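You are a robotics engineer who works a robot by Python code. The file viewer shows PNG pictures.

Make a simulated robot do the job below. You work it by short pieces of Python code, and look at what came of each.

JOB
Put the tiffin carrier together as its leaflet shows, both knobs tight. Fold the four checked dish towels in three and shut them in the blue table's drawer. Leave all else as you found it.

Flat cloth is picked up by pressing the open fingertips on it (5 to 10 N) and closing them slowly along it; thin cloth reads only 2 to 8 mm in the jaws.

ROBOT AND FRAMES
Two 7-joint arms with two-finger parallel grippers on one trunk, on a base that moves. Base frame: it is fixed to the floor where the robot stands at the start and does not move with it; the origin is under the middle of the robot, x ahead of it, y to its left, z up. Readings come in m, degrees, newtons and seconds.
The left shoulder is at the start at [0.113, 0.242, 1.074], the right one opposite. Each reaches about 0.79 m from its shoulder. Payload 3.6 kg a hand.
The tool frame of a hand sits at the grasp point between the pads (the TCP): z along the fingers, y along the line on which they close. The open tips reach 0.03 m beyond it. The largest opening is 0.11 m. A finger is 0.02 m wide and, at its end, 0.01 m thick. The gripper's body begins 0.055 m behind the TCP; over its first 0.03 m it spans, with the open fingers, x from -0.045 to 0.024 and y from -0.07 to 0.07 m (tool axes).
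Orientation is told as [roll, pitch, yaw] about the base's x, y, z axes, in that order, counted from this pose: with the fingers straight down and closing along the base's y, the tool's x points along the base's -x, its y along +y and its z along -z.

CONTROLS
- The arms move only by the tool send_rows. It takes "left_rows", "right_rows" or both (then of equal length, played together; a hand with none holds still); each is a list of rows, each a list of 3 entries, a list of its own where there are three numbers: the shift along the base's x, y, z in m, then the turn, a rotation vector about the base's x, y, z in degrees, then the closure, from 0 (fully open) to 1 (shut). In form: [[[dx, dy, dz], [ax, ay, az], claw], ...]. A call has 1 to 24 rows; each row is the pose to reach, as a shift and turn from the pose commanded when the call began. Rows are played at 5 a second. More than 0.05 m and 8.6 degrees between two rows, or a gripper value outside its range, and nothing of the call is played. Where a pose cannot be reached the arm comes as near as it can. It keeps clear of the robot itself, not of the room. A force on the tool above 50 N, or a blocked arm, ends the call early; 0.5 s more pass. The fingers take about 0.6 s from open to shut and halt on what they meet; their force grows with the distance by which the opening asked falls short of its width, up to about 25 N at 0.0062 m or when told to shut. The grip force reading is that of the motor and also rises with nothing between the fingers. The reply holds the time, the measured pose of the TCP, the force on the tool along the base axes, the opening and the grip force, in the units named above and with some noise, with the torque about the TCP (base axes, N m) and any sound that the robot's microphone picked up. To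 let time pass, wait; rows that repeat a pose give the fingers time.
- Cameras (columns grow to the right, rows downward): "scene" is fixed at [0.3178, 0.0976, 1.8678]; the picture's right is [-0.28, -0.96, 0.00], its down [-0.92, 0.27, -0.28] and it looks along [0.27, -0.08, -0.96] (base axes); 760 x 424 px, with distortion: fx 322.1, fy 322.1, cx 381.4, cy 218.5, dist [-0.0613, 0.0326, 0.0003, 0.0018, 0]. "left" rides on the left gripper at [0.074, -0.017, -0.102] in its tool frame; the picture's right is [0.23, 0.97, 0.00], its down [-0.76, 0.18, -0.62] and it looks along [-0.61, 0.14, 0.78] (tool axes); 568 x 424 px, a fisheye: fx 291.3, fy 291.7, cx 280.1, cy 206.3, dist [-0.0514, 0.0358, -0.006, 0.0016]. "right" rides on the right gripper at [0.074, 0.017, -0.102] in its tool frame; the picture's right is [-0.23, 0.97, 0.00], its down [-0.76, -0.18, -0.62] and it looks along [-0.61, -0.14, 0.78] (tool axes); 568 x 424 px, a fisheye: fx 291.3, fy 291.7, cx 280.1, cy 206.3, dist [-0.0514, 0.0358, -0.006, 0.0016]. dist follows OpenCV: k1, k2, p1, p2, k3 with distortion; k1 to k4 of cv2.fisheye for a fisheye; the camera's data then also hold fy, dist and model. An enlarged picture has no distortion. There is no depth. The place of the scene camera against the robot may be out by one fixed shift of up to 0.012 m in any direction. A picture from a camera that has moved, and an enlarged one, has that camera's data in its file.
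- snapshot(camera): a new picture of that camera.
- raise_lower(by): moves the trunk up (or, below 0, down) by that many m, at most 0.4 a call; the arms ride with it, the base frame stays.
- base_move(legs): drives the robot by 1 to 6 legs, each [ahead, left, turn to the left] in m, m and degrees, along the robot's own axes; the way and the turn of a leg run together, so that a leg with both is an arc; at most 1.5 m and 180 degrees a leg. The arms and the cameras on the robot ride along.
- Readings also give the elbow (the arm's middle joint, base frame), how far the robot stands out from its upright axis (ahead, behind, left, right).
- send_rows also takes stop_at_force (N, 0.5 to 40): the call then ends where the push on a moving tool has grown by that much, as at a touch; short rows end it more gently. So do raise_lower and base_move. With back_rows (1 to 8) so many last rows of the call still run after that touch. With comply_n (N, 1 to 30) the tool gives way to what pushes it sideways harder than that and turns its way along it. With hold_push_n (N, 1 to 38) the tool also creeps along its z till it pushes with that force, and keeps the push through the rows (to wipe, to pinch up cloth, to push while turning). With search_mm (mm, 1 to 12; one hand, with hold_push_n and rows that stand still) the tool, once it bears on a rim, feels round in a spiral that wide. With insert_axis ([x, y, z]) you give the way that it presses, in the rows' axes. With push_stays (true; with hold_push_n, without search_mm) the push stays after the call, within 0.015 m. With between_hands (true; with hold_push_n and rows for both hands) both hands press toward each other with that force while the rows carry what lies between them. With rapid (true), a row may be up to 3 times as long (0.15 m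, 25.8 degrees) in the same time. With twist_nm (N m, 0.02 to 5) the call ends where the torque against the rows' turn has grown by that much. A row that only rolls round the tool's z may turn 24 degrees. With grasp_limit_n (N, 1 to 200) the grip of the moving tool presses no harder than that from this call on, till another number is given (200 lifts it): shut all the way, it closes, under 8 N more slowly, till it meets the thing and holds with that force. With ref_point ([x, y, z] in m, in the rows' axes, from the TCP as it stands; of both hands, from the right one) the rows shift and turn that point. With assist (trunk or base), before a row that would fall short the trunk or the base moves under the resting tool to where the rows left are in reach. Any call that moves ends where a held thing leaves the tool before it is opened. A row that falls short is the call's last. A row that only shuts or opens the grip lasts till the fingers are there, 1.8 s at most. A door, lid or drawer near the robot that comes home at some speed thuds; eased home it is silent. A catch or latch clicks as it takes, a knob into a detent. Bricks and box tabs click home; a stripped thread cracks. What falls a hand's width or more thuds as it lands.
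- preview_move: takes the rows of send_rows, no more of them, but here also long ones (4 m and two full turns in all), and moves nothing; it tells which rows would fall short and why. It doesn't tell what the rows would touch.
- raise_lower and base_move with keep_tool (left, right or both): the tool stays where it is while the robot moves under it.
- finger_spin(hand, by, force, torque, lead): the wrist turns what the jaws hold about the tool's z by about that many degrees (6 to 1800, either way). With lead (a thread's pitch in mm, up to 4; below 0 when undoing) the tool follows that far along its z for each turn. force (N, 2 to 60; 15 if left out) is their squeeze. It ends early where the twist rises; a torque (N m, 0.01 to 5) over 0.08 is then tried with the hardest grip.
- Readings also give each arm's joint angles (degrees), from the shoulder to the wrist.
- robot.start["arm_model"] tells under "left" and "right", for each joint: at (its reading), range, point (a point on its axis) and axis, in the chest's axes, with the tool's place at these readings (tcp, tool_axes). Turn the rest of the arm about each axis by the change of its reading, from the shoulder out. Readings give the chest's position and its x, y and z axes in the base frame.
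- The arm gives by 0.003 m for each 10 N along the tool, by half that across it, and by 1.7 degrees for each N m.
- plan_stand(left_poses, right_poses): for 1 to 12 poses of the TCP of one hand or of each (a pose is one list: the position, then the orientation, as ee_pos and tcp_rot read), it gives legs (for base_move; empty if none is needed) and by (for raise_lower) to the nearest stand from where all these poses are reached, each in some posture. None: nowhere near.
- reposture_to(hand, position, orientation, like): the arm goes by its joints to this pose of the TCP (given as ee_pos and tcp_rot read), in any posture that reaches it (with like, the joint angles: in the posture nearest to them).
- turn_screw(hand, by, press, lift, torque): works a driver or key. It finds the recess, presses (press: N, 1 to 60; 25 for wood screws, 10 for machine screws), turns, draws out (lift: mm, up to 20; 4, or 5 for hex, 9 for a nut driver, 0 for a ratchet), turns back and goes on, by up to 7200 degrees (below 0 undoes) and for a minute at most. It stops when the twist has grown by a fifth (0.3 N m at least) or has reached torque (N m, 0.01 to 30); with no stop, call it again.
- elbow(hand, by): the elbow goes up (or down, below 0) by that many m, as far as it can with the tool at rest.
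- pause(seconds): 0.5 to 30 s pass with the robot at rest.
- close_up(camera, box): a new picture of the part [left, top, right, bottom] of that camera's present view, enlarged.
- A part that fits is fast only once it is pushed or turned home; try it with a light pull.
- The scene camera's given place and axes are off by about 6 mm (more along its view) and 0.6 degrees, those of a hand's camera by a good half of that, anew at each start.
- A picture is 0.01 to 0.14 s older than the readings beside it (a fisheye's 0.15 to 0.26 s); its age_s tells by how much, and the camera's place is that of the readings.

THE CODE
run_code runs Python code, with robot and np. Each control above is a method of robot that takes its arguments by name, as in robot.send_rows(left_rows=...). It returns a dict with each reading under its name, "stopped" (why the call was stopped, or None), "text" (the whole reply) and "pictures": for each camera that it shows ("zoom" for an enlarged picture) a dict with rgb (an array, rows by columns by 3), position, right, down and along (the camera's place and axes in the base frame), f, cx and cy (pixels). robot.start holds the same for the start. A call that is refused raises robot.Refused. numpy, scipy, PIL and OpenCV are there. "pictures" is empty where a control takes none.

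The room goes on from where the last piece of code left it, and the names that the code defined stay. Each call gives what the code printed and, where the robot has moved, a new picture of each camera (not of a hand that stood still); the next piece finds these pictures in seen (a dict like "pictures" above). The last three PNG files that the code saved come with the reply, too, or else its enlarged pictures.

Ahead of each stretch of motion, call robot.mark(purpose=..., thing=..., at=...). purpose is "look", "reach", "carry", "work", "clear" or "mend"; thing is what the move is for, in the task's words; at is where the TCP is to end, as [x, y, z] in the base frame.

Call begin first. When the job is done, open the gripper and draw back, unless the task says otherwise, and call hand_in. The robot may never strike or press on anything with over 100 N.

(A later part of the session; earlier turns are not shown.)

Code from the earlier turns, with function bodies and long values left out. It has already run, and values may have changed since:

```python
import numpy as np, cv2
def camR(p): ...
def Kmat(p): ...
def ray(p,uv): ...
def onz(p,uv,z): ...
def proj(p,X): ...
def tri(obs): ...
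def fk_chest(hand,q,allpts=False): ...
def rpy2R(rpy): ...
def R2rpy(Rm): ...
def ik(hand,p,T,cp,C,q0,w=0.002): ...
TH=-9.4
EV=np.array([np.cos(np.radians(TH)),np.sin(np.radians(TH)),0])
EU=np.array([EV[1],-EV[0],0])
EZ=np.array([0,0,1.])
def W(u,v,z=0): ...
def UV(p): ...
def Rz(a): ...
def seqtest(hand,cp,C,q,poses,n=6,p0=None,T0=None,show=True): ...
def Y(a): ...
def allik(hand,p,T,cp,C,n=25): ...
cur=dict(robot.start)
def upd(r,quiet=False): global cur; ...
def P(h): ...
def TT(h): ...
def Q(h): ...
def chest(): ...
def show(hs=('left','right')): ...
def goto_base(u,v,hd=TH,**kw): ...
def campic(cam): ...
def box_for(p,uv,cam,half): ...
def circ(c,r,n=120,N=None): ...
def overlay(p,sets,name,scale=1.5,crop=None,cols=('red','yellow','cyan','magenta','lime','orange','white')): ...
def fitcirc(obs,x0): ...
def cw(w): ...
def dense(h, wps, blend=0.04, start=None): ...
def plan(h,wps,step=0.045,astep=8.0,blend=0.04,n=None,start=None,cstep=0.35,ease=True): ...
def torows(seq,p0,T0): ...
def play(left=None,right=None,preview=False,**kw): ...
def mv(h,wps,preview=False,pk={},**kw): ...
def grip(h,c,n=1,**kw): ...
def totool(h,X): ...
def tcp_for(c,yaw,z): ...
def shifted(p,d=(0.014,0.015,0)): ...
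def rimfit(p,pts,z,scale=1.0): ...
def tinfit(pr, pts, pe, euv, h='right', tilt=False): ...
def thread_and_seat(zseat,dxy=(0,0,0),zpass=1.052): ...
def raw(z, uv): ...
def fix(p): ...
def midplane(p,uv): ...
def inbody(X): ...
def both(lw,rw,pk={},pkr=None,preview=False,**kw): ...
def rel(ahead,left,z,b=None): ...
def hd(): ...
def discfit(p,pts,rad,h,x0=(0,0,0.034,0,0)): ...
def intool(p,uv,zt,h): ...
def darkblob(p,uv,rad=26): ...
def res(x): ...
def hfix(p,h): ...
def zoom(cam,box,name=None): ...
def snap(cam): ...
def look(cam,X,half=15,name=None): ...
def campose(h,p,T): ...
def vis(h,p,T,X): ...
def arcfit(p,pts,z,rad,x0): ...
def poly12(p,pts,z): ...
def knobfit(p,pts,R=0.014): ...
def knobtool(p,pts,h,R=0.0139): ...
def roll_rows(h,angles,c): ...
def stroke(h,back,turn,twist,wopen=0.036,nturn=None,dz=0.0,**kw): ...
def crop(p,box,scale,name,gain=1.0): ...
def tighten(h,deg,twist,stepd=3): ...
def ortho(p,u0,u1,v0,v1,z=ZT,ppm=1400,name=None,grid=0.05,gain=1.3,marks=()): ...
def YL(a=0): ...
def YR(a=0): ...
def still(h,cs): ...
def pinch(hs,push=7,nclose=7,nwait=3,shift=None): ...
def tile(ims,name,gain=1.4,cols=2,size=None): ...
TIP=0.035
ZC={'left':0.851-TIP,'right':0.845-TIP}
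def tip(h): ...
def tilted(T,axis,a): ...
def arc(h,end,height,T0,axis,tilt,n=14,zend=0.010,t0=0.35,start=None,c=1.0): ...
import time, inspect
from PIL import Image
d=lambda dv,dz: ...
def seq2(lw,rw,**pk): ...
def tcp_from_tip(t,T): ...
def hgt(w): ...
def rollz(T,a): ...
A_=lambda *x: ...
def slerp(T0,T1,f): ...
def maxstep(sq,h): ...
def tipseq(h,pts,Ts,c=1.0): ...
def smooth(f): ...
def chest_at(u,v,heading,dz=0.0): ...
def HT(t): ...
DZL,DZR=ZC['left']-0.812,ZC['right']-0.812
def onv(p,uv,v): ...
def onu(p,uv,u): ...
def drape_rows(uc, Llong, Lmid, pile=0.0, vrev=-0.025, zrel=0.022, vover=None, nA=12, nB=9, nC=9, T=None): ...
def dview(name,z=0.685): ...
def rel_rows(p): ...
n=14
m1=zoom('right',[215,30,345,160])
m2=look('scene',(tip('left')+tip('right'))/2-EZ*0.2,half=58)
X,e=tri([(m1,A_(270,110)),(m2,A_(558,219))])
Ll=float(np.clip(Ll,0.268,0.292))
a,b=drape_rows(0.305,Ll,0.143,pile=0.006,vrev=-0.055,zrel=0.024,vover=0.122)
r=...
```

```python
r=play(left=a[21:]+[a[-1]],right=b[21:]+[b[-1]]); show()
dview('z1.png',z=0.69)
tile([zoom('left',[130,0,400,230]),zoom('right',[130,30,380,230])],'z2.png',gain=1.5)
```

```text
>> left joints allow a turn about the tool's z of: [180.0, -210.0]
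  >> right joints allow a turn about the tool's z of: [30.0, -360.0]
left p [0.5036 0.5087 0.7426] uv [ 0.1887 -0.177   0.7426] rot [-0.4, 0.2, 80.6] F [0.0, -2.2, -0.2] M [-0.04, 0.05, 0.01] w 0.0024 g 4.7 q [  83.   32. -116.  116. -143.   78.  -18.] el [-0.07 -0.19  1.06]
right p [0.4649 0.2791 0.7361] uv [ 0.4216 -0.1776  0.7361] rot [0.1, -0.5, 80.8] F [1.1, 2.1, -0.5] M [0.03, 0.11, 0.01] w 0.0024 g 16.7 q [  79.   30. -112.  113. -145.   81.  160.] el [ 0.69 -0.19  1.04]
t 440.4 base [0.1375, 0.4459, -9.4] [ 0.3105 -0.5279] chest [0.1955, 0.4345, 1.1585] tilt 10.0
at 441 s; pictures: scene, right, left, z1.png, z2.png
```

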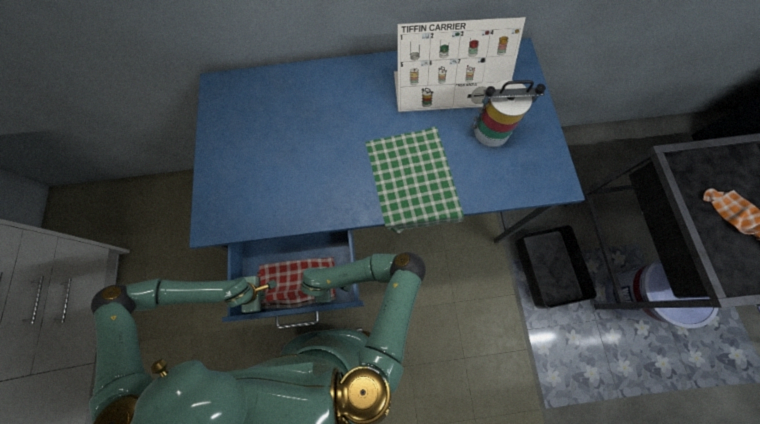

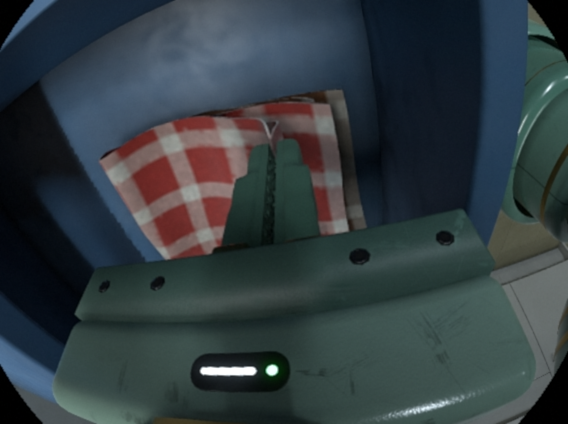

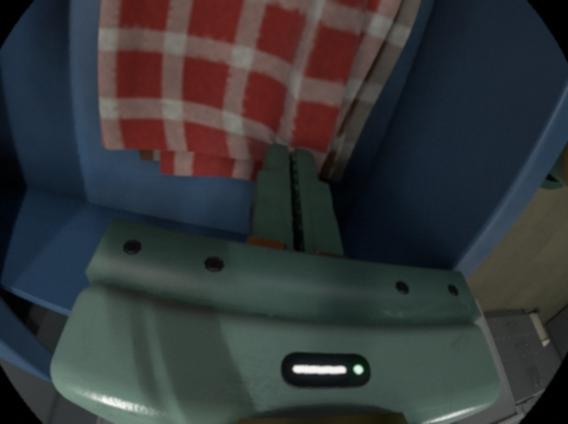

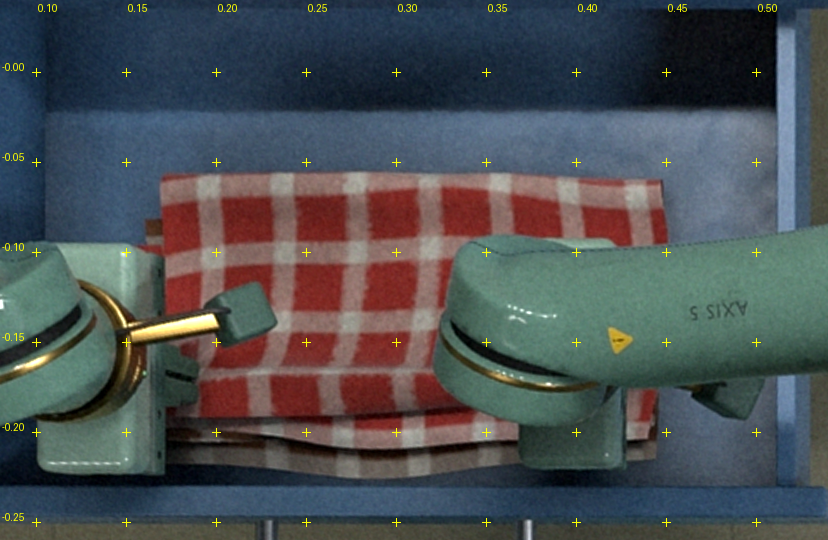

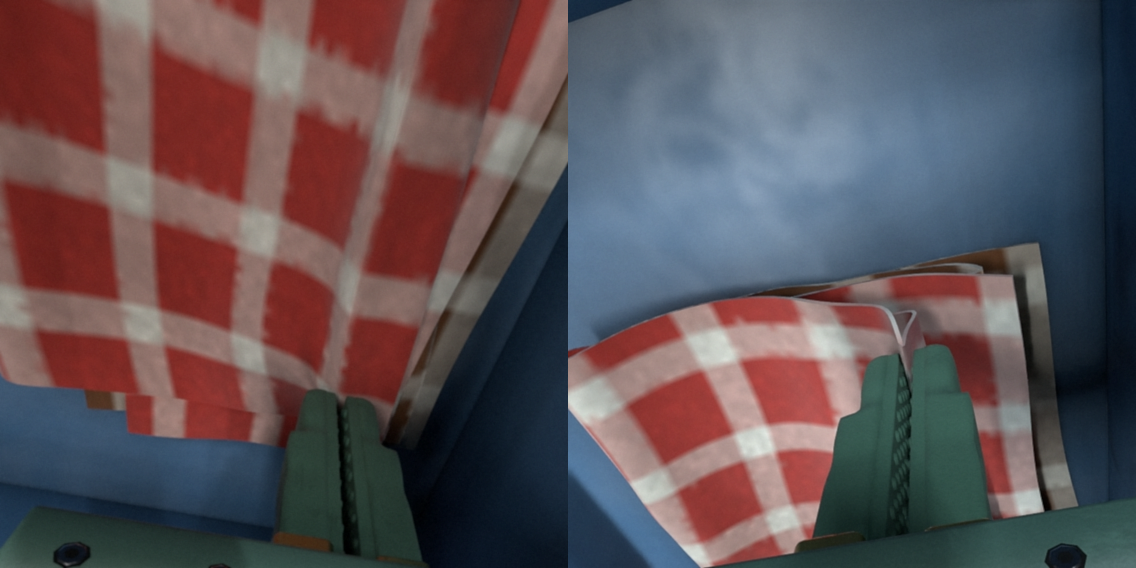

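```python
def release_up(vend=0.02):
    pl,pr=P('left'),P('right'); c=cw(0.034)
    a=rel_rows(pl); b=rel_rows(pr); ul,ur=UV(pl)[0],UV(pr)[0]
    a+=plan('left',[(pl+EZ*0.14+EV*0.01,YR(0),c),(W(ul,vend,0.91),YR(0),c)],start=a[-1],n=9); b+=plan('right',[(pr+EZ*0.14+EV*0.01,YR(0),c),(W(ur,vend,0.905),YR(0),c)],start=b[-1],n=9)
    print(maxstep(a,'left'),maxstep(b,'right'))
    return play(left=a,right=b)
def goto_path(pts,**kw):
    b=cur['robot x, y, heading']; p=np.array([b[0],b[1],0.]); hh=b[2]; legs=[]
    for (u,v,h2) in pts:
        q=W(u,v,0); d=Rz(-hh)@(q-p); t=np.radians(h2-hh)
        if abs(t)>1e-4:
            M=np.array([[np.sin(t)/t,-(1-np.cos(t))/t],[(1-np.cos(t))/t,np.sin(t)/t]]); dd=np.linalg.solve(M,d[:2])
        else: dd=d[:2]
        legs.append([float(dd[0]),float(dd[1]),float(h2-hh)]); p=q; hh=h2
    return upd(robot.base_move(legs=legs,**kw))
robot.mark(purpose='clear',thing='red checked towel',at=list(W(0.42,0.02,0.905)))
r=release_up()
dview('z1.png',z=0.69)
sg=zoom('scene',[350,115,480,240]); ortho(sg,0.58,0.98,-0.06,0.40,z=0.814,ppm=1700,name='z2.png');
```

```text
(np.float64(0.0366), np.float64(0.4)) (np.float64(0.0368), np.float64(0.5))
  >> left joints allow a turn about the tool's z of: [110.0, -250.0]
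  >> right joints allow a turn about the tool's z of: [70.0, -290.0]
at 443 s; pictures: scene, right, left, z1.png, z2.png
```

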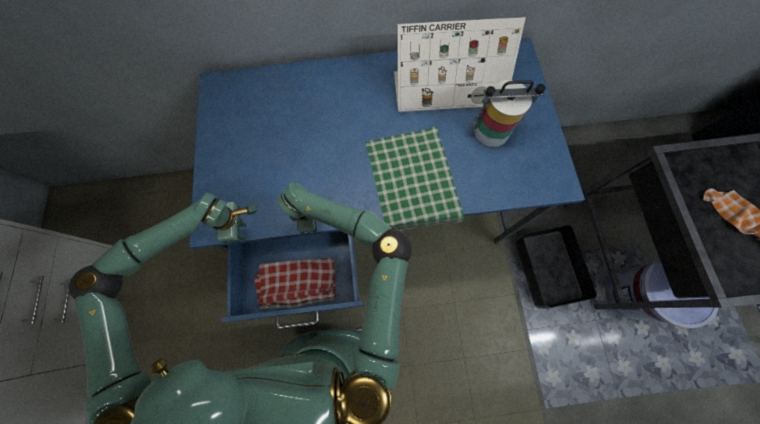

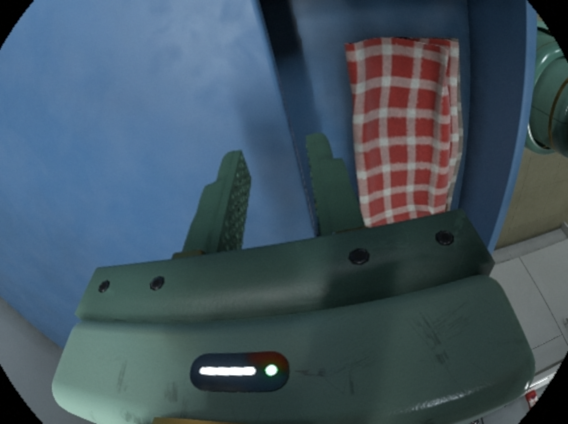

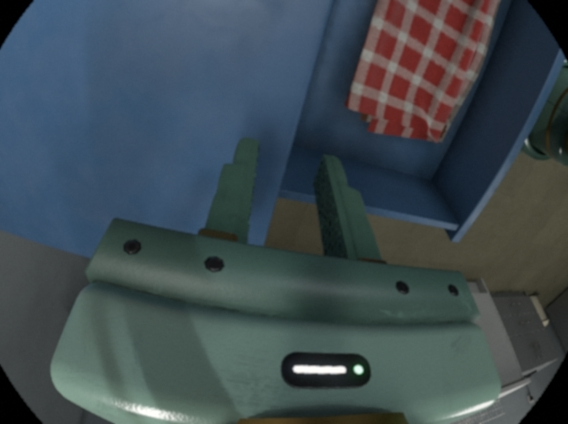

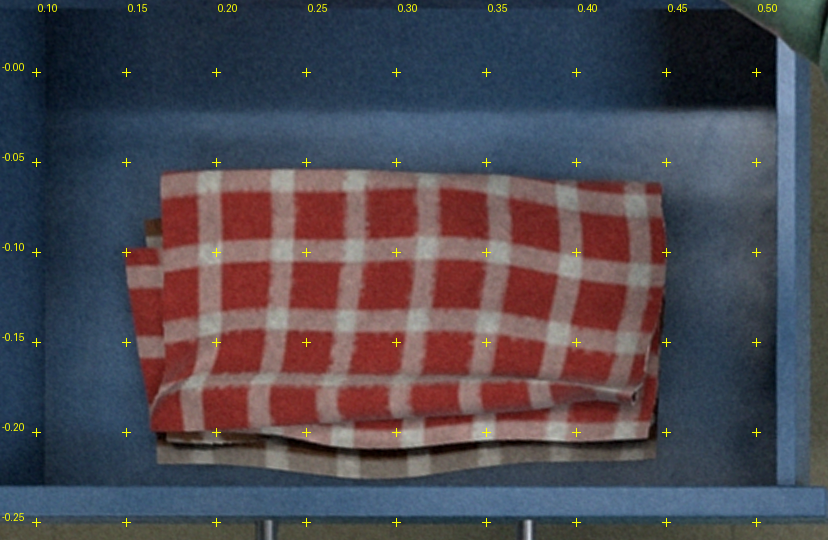

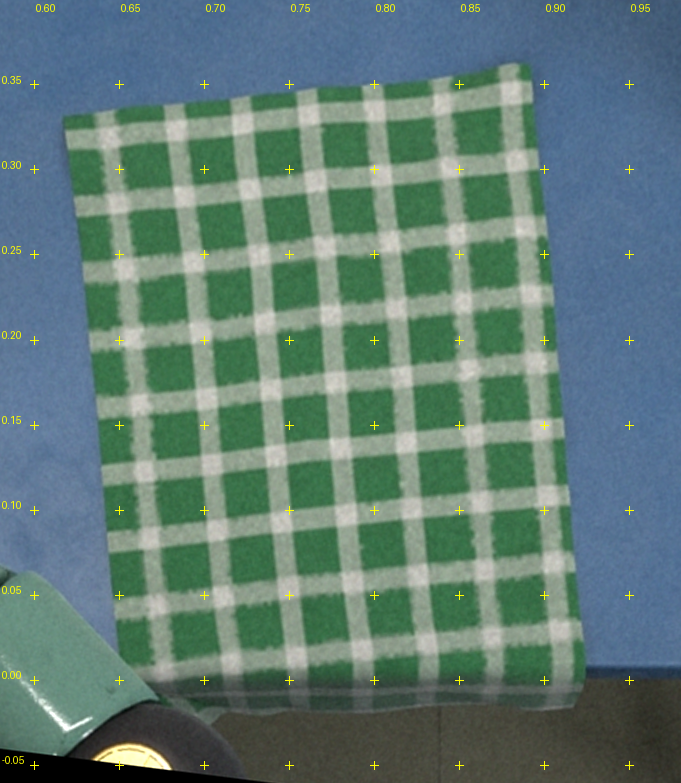

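```python
tile([zoom('left',[335,60,465,160]),zoom('right',[335,10,475,110])],'z1.png',gain=1.7)
tile([zoom('left',[385,95,455,150]),zoom('right',[400,20,470,80])],'z2.png',gain=1.8)
```

```text
at 443 s; pictures: z1.png, z2.png
```

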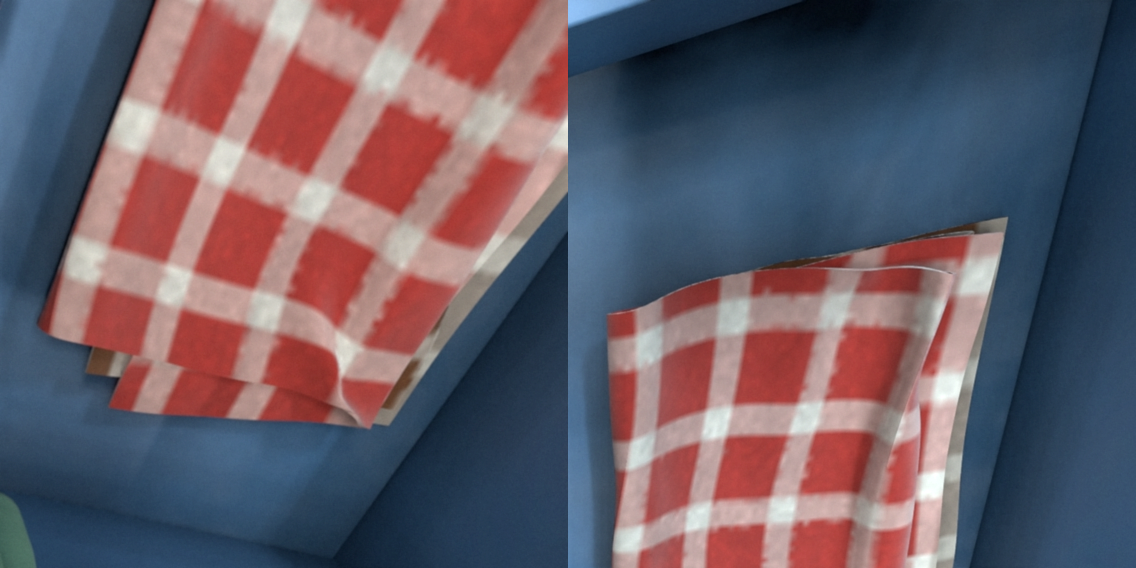

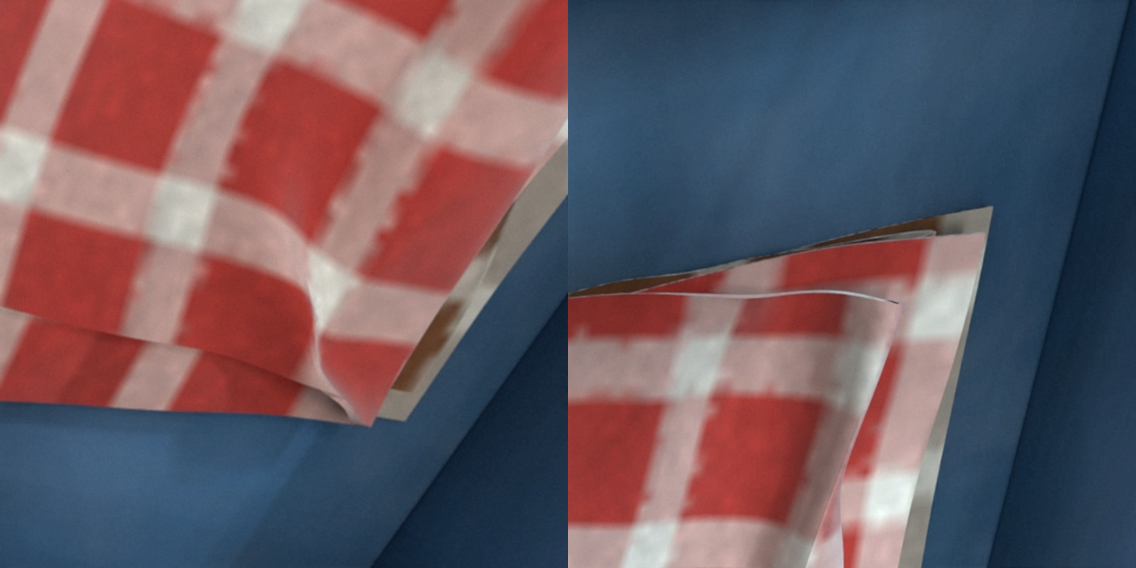

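```python
robot.mark(purpose='reach',thing='green checked towel',at=list(W(0.885,0.224,0.85)))
r=goto_path([(0.62,-0.52,TH),(0.815,-0.40,TH+5)]); print(r['stopped'])
c=cw(0.034)
a,b=seq2([(W(0.653,0.200,0.893),YR(6),c)],[(W(0.884,0.224,0.887),YR(6),c)]); a+=[a[-1]]; b+=[b[-1]]
r=play(left=a,right=b,preview=True)
def hview(h,u,v,z=None,half=0.06,px=95):
    z=ZC[h]+0.001 if z is None else z
    p=look(h,W(u,v,z),half=px)
    ortho(p,u-half,u+half,v-half,v+half,z=z,ppm=560/(2*half),grid=0.02,gain=1.5,name='z1.png',marks=[(u,v)])
    return np.array(Image.open('z1.png'))[:558,:558]
if 'every row' in r['text']:
    r=play(left=a,right=b); show()
    tile([hview('left',0.653,0.200),hview('right',0.884,0.224)],'z1.png',gain=1.0)
```

```text
None
PREVIEW every row is in reach
  >> left joints allow a turn about the tool's z of: [100.0, -260.0]
  >> right joints allow a turn about the tool's z of: [70.0, -270.0]
left p [ 0.7998 -0.0117  0.8927] uv [0.6538 0.2003 0.8927] rot [-0.1, -0.2, 86.4] F [0.2, -0.1, 0.2] M [0.02, 0.03, 0.01] w 0.0334 g 0.1 q [ 100.   13. -106.   57. -109.   91.  -73.] el [ 0.5  -0.04  1.15]
right p [ 0.7861 -0.2436  0.8866] uv [0.8848 0.2246 0.8866] rot [0.1, 0.2, 86.5] F [0.6, 0.1, -0.5] M [-0.01, 0.08, 0.01] w 0.0324 g 0.0 q [  97.   13. -102.   55. -113.   94.  103.] el [1.07 0.01 1.13]
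t 448.6 base [0.1748, -0.0725, -4.5] [ 0.8158 -0.4064] chest [0.2383, -0.0809, 1.1582] tilt 10.1
at 449 s; pictures: scene, right, left, z1.png
```

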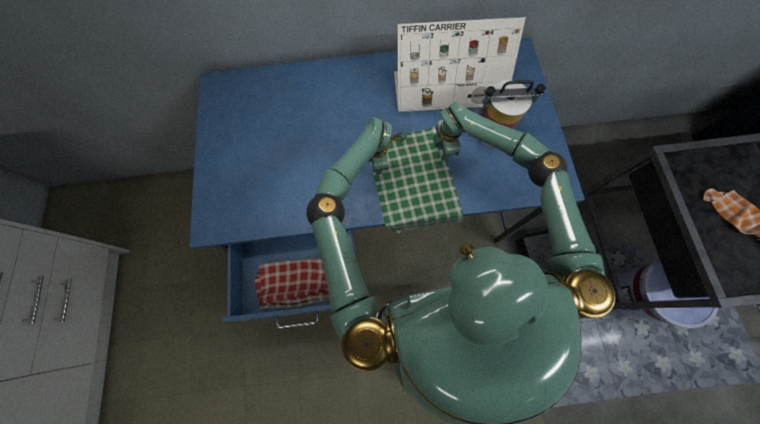

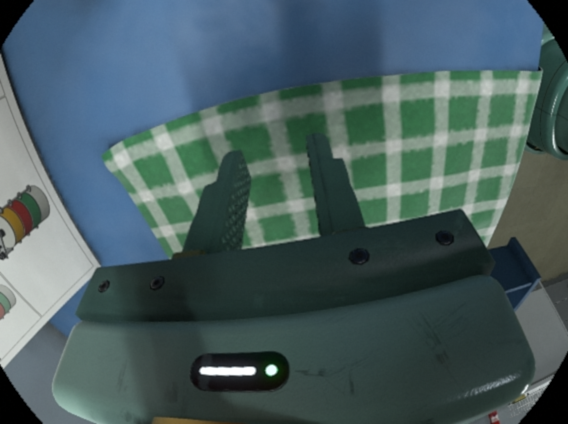

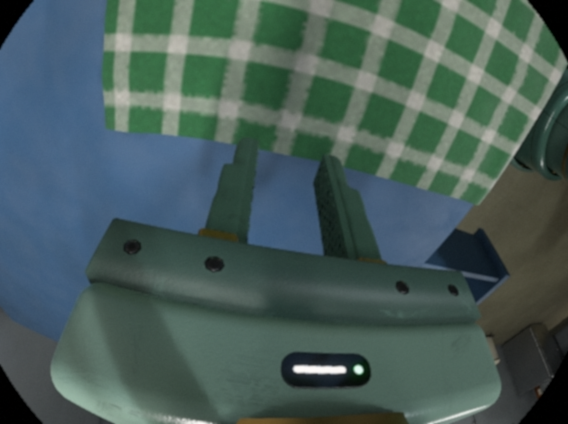

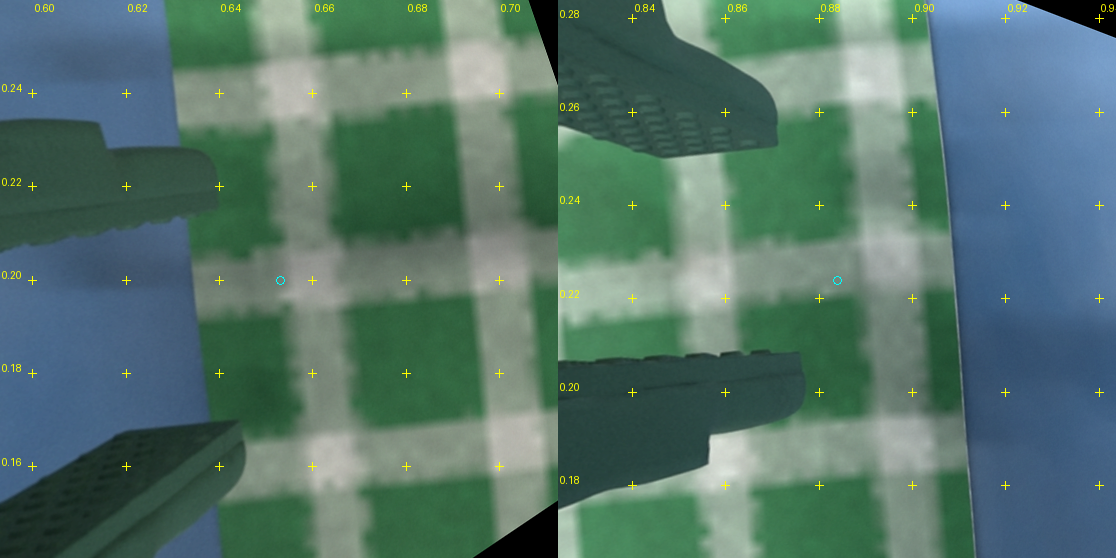

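```python
c=cw(0.034)
a,b=seq2([(W(0.654,0.198,ZC['left']+TIP+0.005),YR(6),c)],[(W(0.888,0.2245,ZC['right']+TIP+0.005),YR(6),c)],step=0.03)
r=play(left=a,right=b)
r=pinch(['left','right'],push=6,nclose=3,nwait=2)
def ease():
    pl,pr=P('left'),P('right'); TL,TR=TT('left'),TT('right'); e=(pr-pl); e[2]=0; e/=np.linalg.norm(e)
    r=play(left=[(pl+EZ*0.002+e*0.0005,TL,1.0),(pl+EZ*0.004+e*0.001,TL,1.0)],right=[(pr+EZ*0.002-e*0.0005,TR,1.0),(pr+EZ*0.004-e*0.001,TR,1.0)]); show(); return r
r=ease()
tile([look('left',tip('left'),half=90),look('right',tip('right'),half=90)],'z1.png',gain=1.5)
```

```text
>> left joints allow a turn about the tool's z of: [100.0, -250.0]
  >> right joints allow a turn about the tool's z of: [70.0, -270.0]
[]
left p [ 0.7972 -0.0117  0.8521] uv [0.6542 0.1977 0.8521] rot [-0.1, 0.1, 86.9] F [-0.6, 0.8, 6.5] M [0.01, 0.04, 0.01] w 0.0026 g 4.3 q [  95.   12. -106.   55. -109.   87.  -72.] el [ 0.51 -0.04  1.12]
right p [ 0.7846 -0.2464  0.8444] uv [0.8878 0.2236 0.8444] rot [-0.3, -0.2, 86.5] F [-0.3, -0.9, 6.5] M [-0.08, 0.15, 0.0] w 0.0 g 19.6 q [  92.   12. -102.   52. -114.   89.  103.] el [1.07 0.01 1.11]
t 456.1 base [0.1748, -0.0725, -4.5] [ 0.8158 -0.4064] chest [0.237, -0.0806, 1.1582] tilt 10.0
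  >> left joints allow a turn about the tool's z of: [100.0, -250.0]
  >> right joints allow a turn about the tool's z of: [70.0, -270.0]
left p [ 0.7977 -0.012   0.8532] uv [0.6544 0.1982 0.8532] rot [0.0, 0.1, 86.9] F [-0.4, 0.0, 0.0] M [-0.01, -0.03, 0.01] w 0.0024 g 4.2 q [  96.   12. -106.   55. -109.   87.  -72.] el [ 0.51 -0.04  1.12]
right p [ 0.7852 -0.2461  0.8454] uv [0.8874 0.2241 0.8454] rot [-0.2, -0.3, 86.5] F [0.7, 0.0, -0.5] M [-0.01, 0.1, 0.01] w 0.0 g 19.0 q [  93.   13. -102.   53. -114.   89.  103.] el [1.07 0.01 1.11]
t 457.0 base [0.1748, -0.0725, -4.5] [ 0.8158 -0.4064] chest [0.2384, -0.0807, 1.158] tilt 10.1
at 457 s; pictures: scene, right, left, z1.png
```

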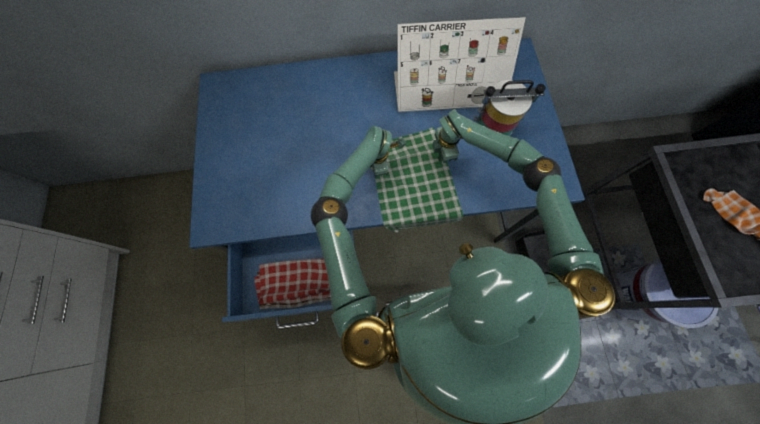

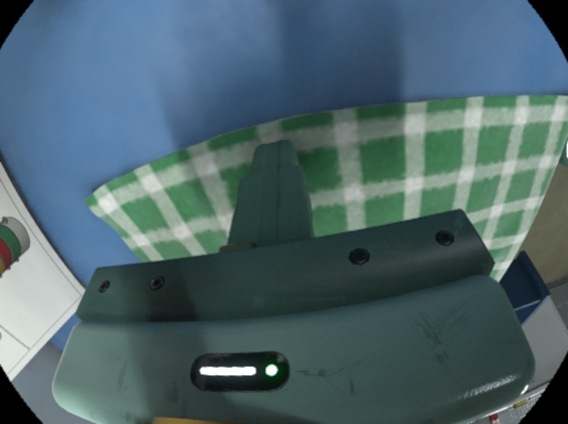

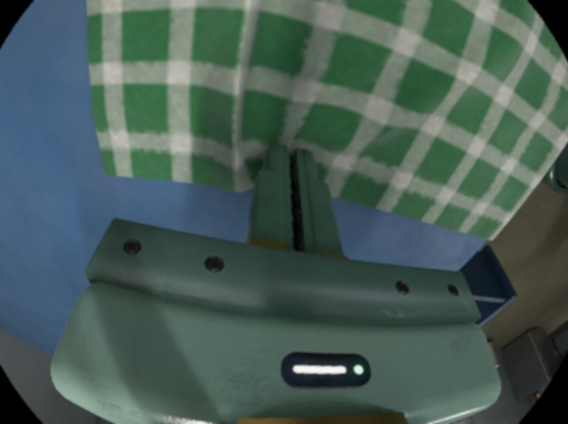

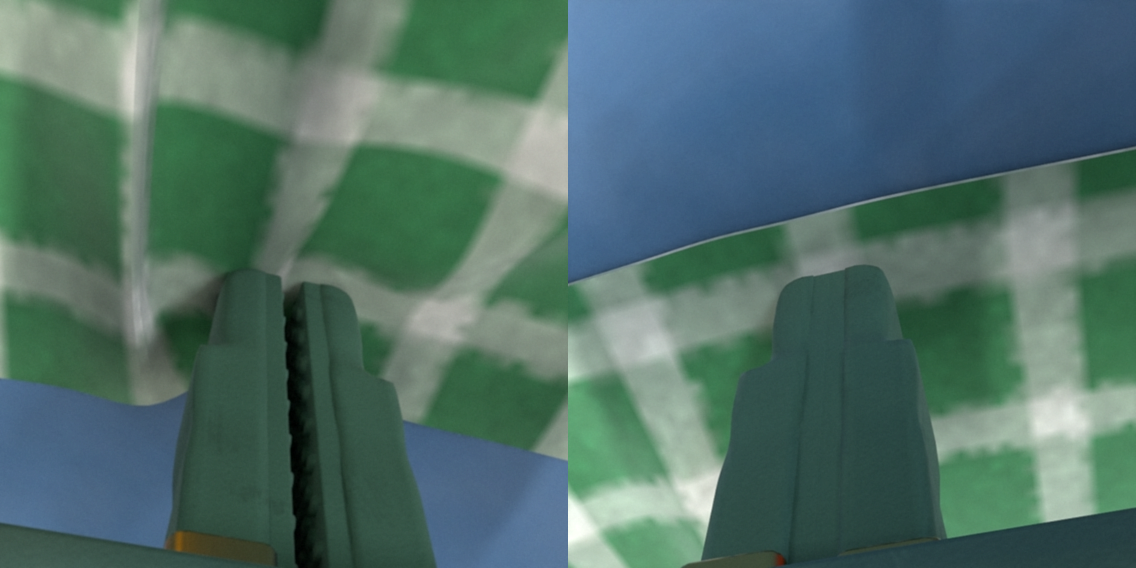

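```python
robot.mark(purpose='mend',thing='green checked towel',at=list(P('right')))
pl,pr=P('left'),P('right'); c=cw(0.046)
r=play(left=[(pl+EZ*0.002,YR(6),cw(0.02)),(pl+EZ*0.005,YR(6),c),(pl+EZ*0.004,YR(6),c)],right=[(pr+EZ*0.004,YR(6),cw(0.02)),(pr+EZ*0.005,YR(6),c),(pr+EZ*0.004,YR(6),c)])
r=pinch(['left','right'],push=8.5,nclose=9,nwait=2)
tile([look('left',tip('left'),half=90),look('right',tip('right'),half=90)],'z1.png',gain=1.5)
```

```text
>> left joints allow a turn about the tool's z of: [100.0, -250.0]
  >> right joints allow a turn about the tool's z of: [70.0, -270.0]
[]
left p [ 0.7972 -0.0134  0.853 ] uv [0.6559 0.198  0.853 ] rot [0.1, -0.2, 86.7] F [-1.5, -1.2, 8.8] M [0.05, 0.02, 0.02] w 0.006 g 11.7 q [  95.   11. -106.   54. -109.   88.  -72.] el [ 0.51 -0.04  1.12]
right p [ 0.7849 -0.2452  0.8443] uv [0.8866 0.2237 0.8443] rot [0.1, 0.0, 87.1] F [1.5, 0.9, 8.3] M [-0.07, 0.07, 0.01] w 0.0024 g 24.7 q [  92.   12. -102.   51. -114.   89.  102.] el [1.06 0.01 1.11]
t 466.4 base [0.1748, -0.0725, -4.5] [ 0.8158 -0.4064] chest [0.2366, -0.0806, 1.1581] tilt 10.0
at 466 s; pictures: scene, left, z1.png
```

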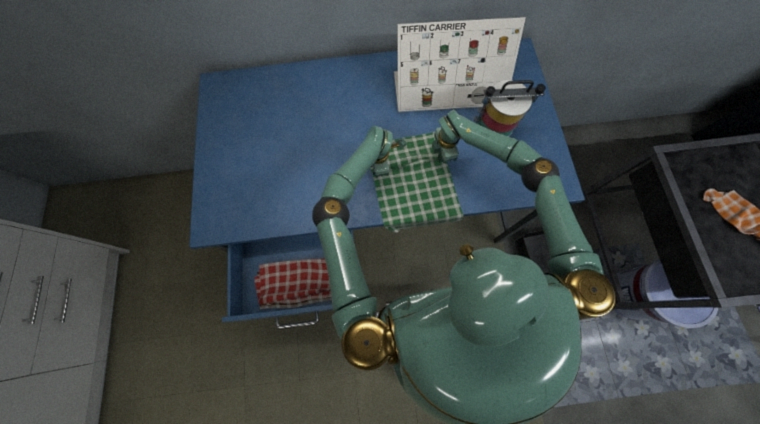

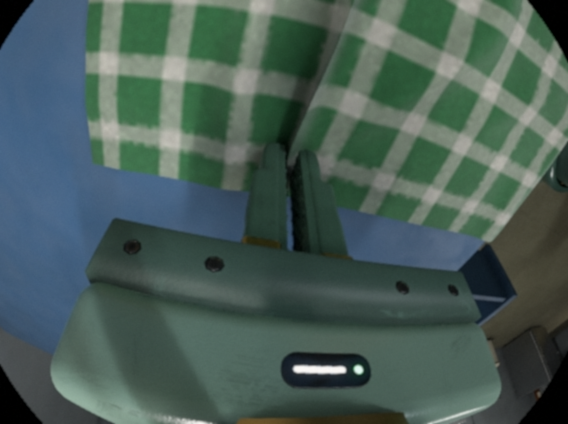

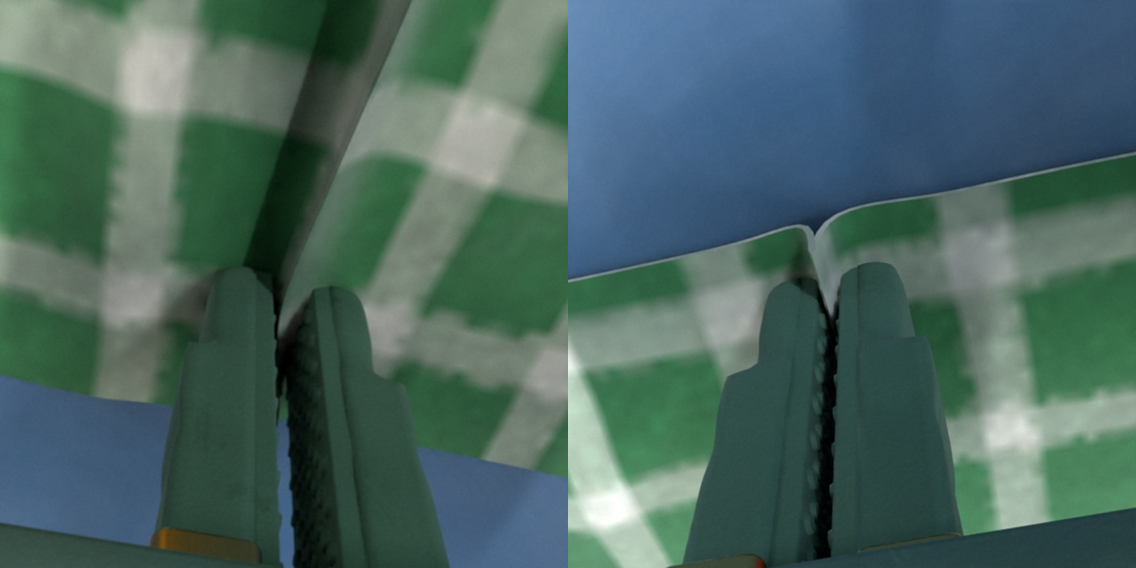

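```python
pl,pr=P('left'),P('right'); TL,TR=TT('left'),TT('right')
r=play(left=[(pl+EZ*0.003,TL,1.0),(pl+EZ*0.005,TL,1.0),(pl+EZ*0.006,TL,1.0)],right=[(pr+EZ*0.003,TR,1.0),(pr+EZ*0.005,TR,1.0),(pr+EZ*0.006,TR,1.0)]); show()
ok=lambda: all(0.0012<cur[h+'_gripper_width']<0.0055 and cur[h+'_grasp_force']>2 for h in ('left','right'))
if ok():
    robot.mark(purpose='carry',thing='green checked towel',at=list(W(0.88,0.14,1.18)))
    e5=Rz(5)@EU; f5=Rz(5)@EV; mid=(pl+pr)/2; L=np.linalg.norm((pr-pl)[:2])/2
    def pair(m,z,L=L): 
        m=np.array(m); m[2]=z
        return (m-e5*L+EZ*DZL,YR(5),1.0),(m+e5*L+EZ*DZR,YR(5),1.0)
    w1=pair(mid-f5*0.02,1.0); w2=pair(mid-f5*0.085,1.18)
    a,b=seq2([w1[0],w2[0]],[w1[1],w2[1]],step=0.033)
    r=play(left=a,right=b,preview=True)
    if 'every row' in r['text']:
        r=play(left=a,right=b); show()
```

```text
>> left joints allow a turn about the tool's z of: [100.0, -250.0]
  >> right joints allow a turn about the tool's z of: [70.0, -270.0]
left p [ 0.7978 -0.014   0.8569] uv [0.6564 0.1987 0.8569] rot [-0.1, 0.1, 86.6] F [0.7, -1.5, 5.2] M [0.01, -0.06, -0.01] w 0.0024 g 24.7 q [  96.   12. -106.   55. -109.   88.  -72.] el [ 0.51 -0.04  1.12]
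right p [ 0.7851 -0.2452  0.8453] uv [0.8865 0.2239 0.8453] rot [0.4, 0.0, 87.1] F [0.6, 1.3, -0.2] M [-0.03, 0.1, 0.01] w 0.0024 g 25.4 q [  93.   12. -102.   51. -114.   90.  102.] el [1.06 0.01 1.11]
t 467.1 base [0.1748, -0.0725, -4.5] [ 0.8158 -0.4064] chest [0.2381, -0.0809, 1.1583] tilt 10.1
PREVIEW every row is in reach
  >> left joints allow a turn about the tool's z of: [90.0, -270.0]
  >> right joints allow a turn about the tool's z of: [90.0, -270.0]
left p [ 0.7157 -0.0057  1.1817] uv [0.6616 0.1163 1.1817] rot [0.4, 0.0, 85.5] F [0.2, -1.2, -0.2] M [0.0, 0.05, 0.02] w 0.0024 g 25.2 q [ 134.   19. -104.   73. -100.  121.  -80.] el [ 0.47 -0.1   1.32]
right p [ 0.6983 -0.2385  1.1773] uv [0.8941 0.1372 1.1773] rot [-0.3, 0.1, 85.2] F [0.8, 1.3, -0.8] M [-0.01, 0.12, 0.01] w 0.0024 g 24.4 q [ 131.   22. -100.   75. -106.  124.  100.] el [ 1.12 -0.04  1.31]
t 470.1 base [0.1748, -0.0725, -4.5] [ 0.8158 -0.4064] chest [0.2385, -0.0808, 1.1583] tilt 10.1
at 470 s; pictures: scene, right, left
```

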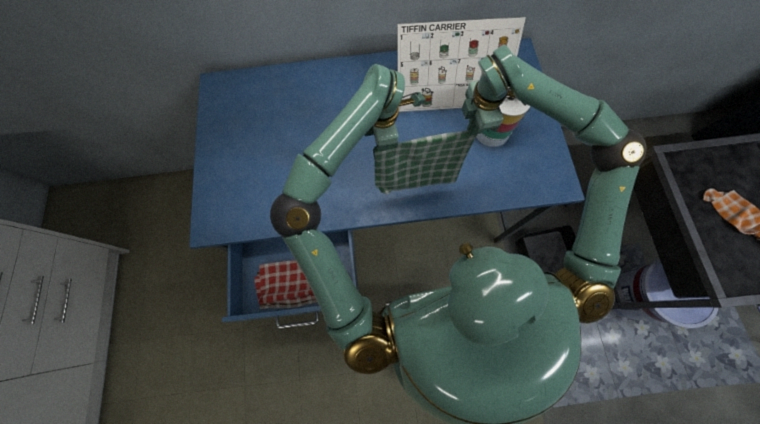

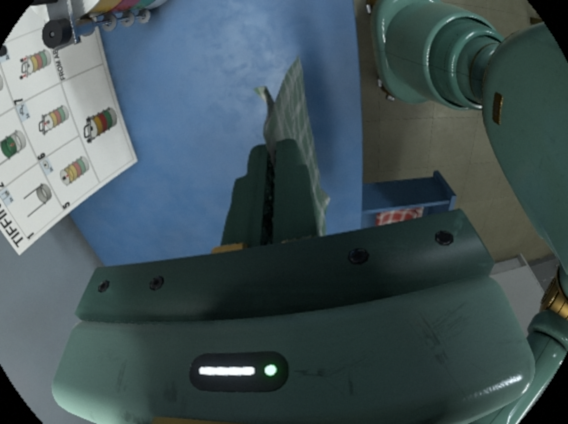

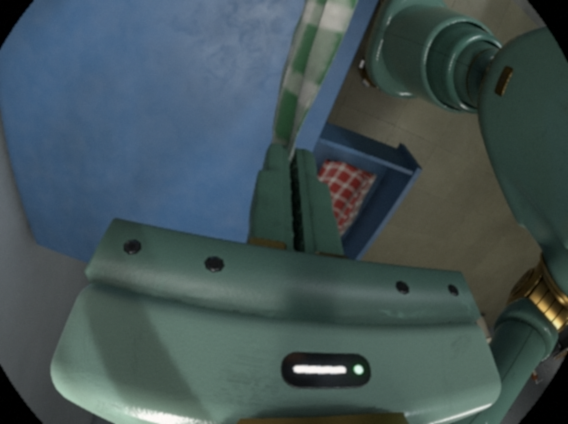

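```python
r=goto_path([(0.62,-0.525,TH),(0.315,-0.53,TH)]); print(r['stopped']); show()
time.sleep(3)
m1=zoom('right',[215,30,345,160]); m2=look('scene',(tip('left')+tip('right'))/2-EZ*0.2,half=58)
tile([m1],'z1.png',gain=1.5,cols=1); tile([m2],'z2.png',gain=1.6,cols=1)
```

```text
None
left p [0.6802 0.4543 1.1816] uv [0.2136 0.0062 1.1816] rot [0.3, 0.1, 80.3] F [-0.1, -1.2, 0.0] M [-0.03, 0.03, 0.03] w 0.0024 g 25.3 q [ 134.   20. -104.   73. -100.  121.  -80.] el [ 0.01 -0.19  1.32]
right p [0.6416 0.2233 1.1778] uv [0.4478 0.0058 1.1778] rot [-0.3, 0.1, 80.0] F [0.8, 1.4, -0.8] M [0.01, 0.09, 0.04] w 0.0024 g 25.0 q [ 131.   22. -100.   75. -106.  124.  100.] el [ 0.66 -0.19  1.31]
t 477.7 base [0.1338, 0.4324, -9.8] [ 0.3244 -0.5293] chest [0.1987, 0.4231, 1.1582] tilt 10.1
at 478 s; pictures: scene, right, left, z1.png, z2.png
```

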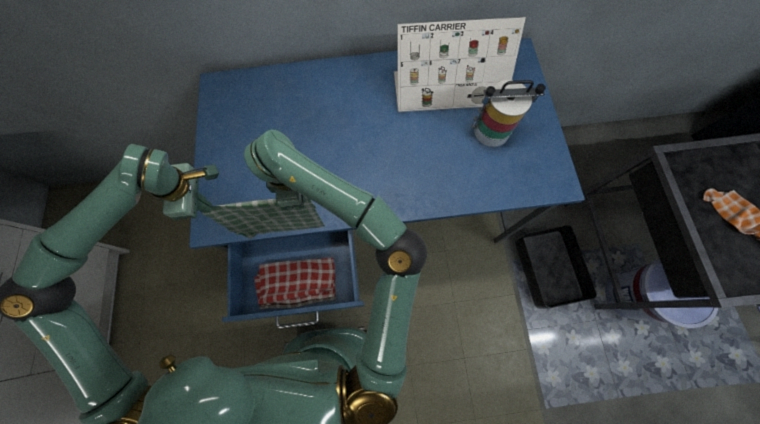

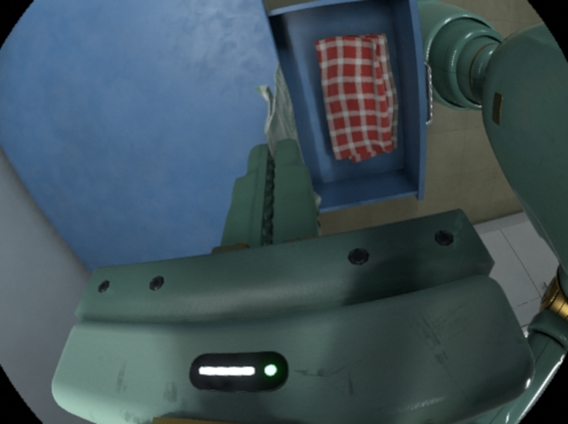

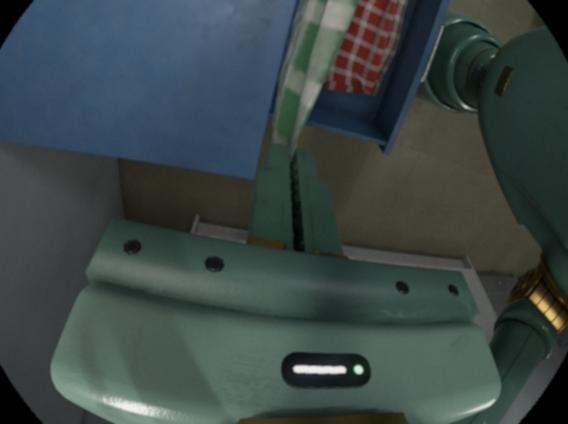

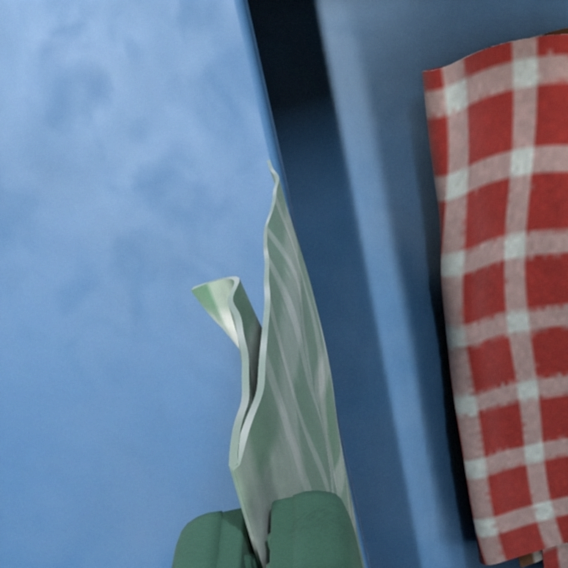

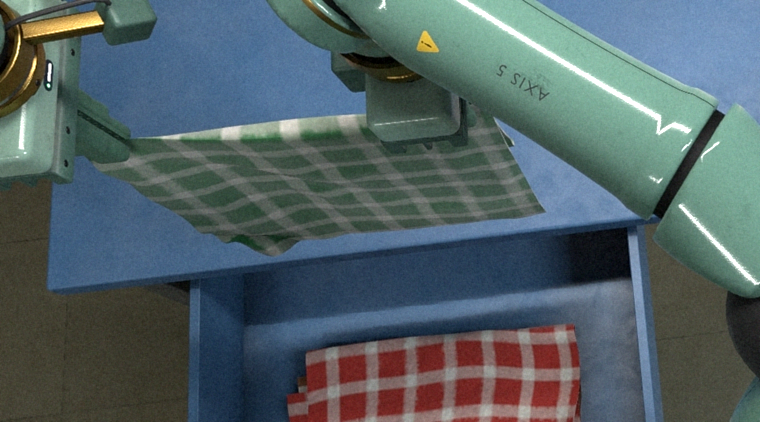

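```python
X,e=tri([(m1,A_(267,160)),(m2,A_(545,211))]); Ll=tip('right')[2]-X[2]; print('long right',np.round(UV(X),4),np.round(e,4),'below tips',Ll)
Xs,e=tri([(m1,A_(192,289)),(m2,A_(514,147))]); print('short right',np.round(UV(Xs),4),np.round(e,4),'below tips',tip('right')[2]-Xs[2])
Xl=onv(m2,A_(265,245),0.0); print(UV(Xl))
m6=look('scene',Xl,half=14); m7=zoom('right',[290,170,350,240])
tile([m6],'z1.png',gain=1.9,cols=1); tile([m7],'z2.png',gain=1.5,cols=1)
```

```text
long right [0.455  0.0134 0.859 ] [0.0018 0.0018] below tips 0.2838217249090862
short right [0.4519 0.0321 0.9899] [0.0007 0.0007] below tips 0.1529501794856667
[0.2157 0.     0.9044]
at 478 s; pictures: z1.png, z2.png
```

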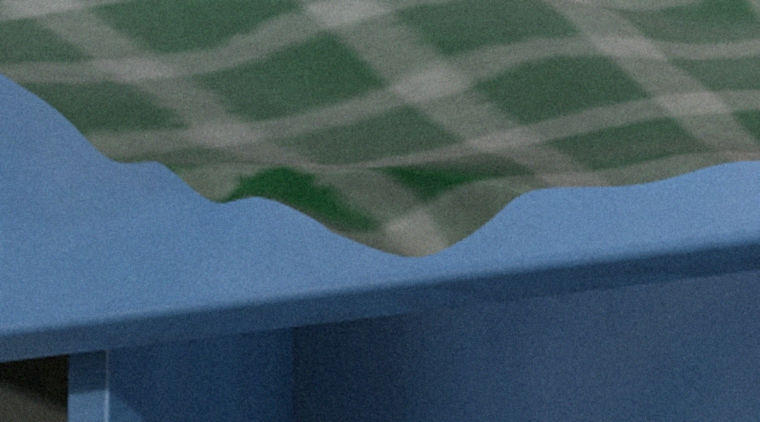

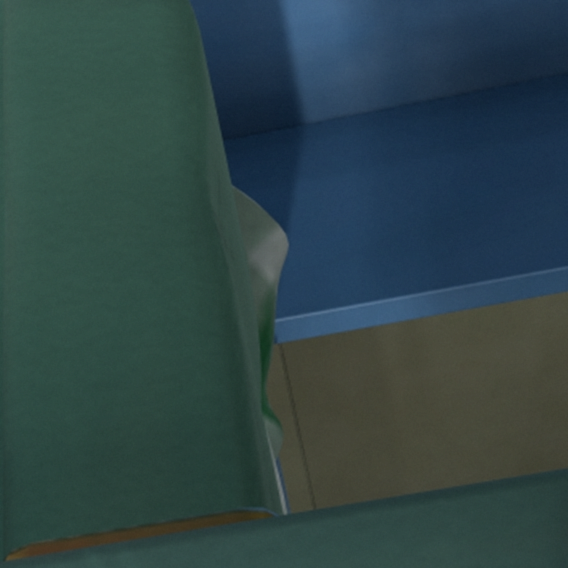

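```python
a,b=drape_rows(0.305,0.280,0.140,pile=0.016,vrev=-0.056,zrel=0.020,vover=0.125,nA=11)
print(maxstep(a,'left'),maxstep(b,'right'),np.round(UV(b[10][0]),3),np.round(UV(b[-1][0]),3))
r=play(left=a,right=b,preview=True)
if 'every row' in r['text']:
    robot.mark(purpose='work',thing='green checked towel, folding it in three in the drawer',at=list(b[-1][0]))
    r=play(left=a[:20],right=b[:20]); show(); dview('z1.png',z=0.697)
```

```text
(np.float64(0.0396), np.float64(0.1)) (np.float64(0.0399), np.float64(0.1)) [ 0.422 -0.216  1.022] [ 0.422 -0.181  0.742]
PREVIEW every row is in reach
  >> left joints allow a turn about the tool's z of: [130.0, -240.0]
  >> right joints allow a turn about the tool's z of: [60.0, -320.0]
left p [0.6227 0.489  0.8685] uv [ 0.1887 -0.0562  0.8685] rot [-0.1, -0.1, 80.5] F [0.1, -1.4, -0.2] M [-0.03, 0.05, 0.02] w 0.0024 g 24.9 q [ 102.   33. -110.  105. -119.   85.  -42.] el [-0.06 -0.17  1.15]
right p [0.5846 0.2589 0.8622] uv [ 0.422  -0.0562  0.8622] rot [0.1, 0.2, 80.8] F [0.8, 1.4, -0.8] M [0.0, 0.07, 0.03] w 0.0024 g 24.9 q [  96.   27. -104.  101. -123.   90.  138.] el [ 0.68 -0.16  1.13]
t 482.2 base [0.1338, 0.4324, -9.8] [ 0.3244 -0.5293] chest [0.199, 0.4227, 1.158] tilt 10.1
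at 482 s; pictures: scene, right, left, z1.png
```

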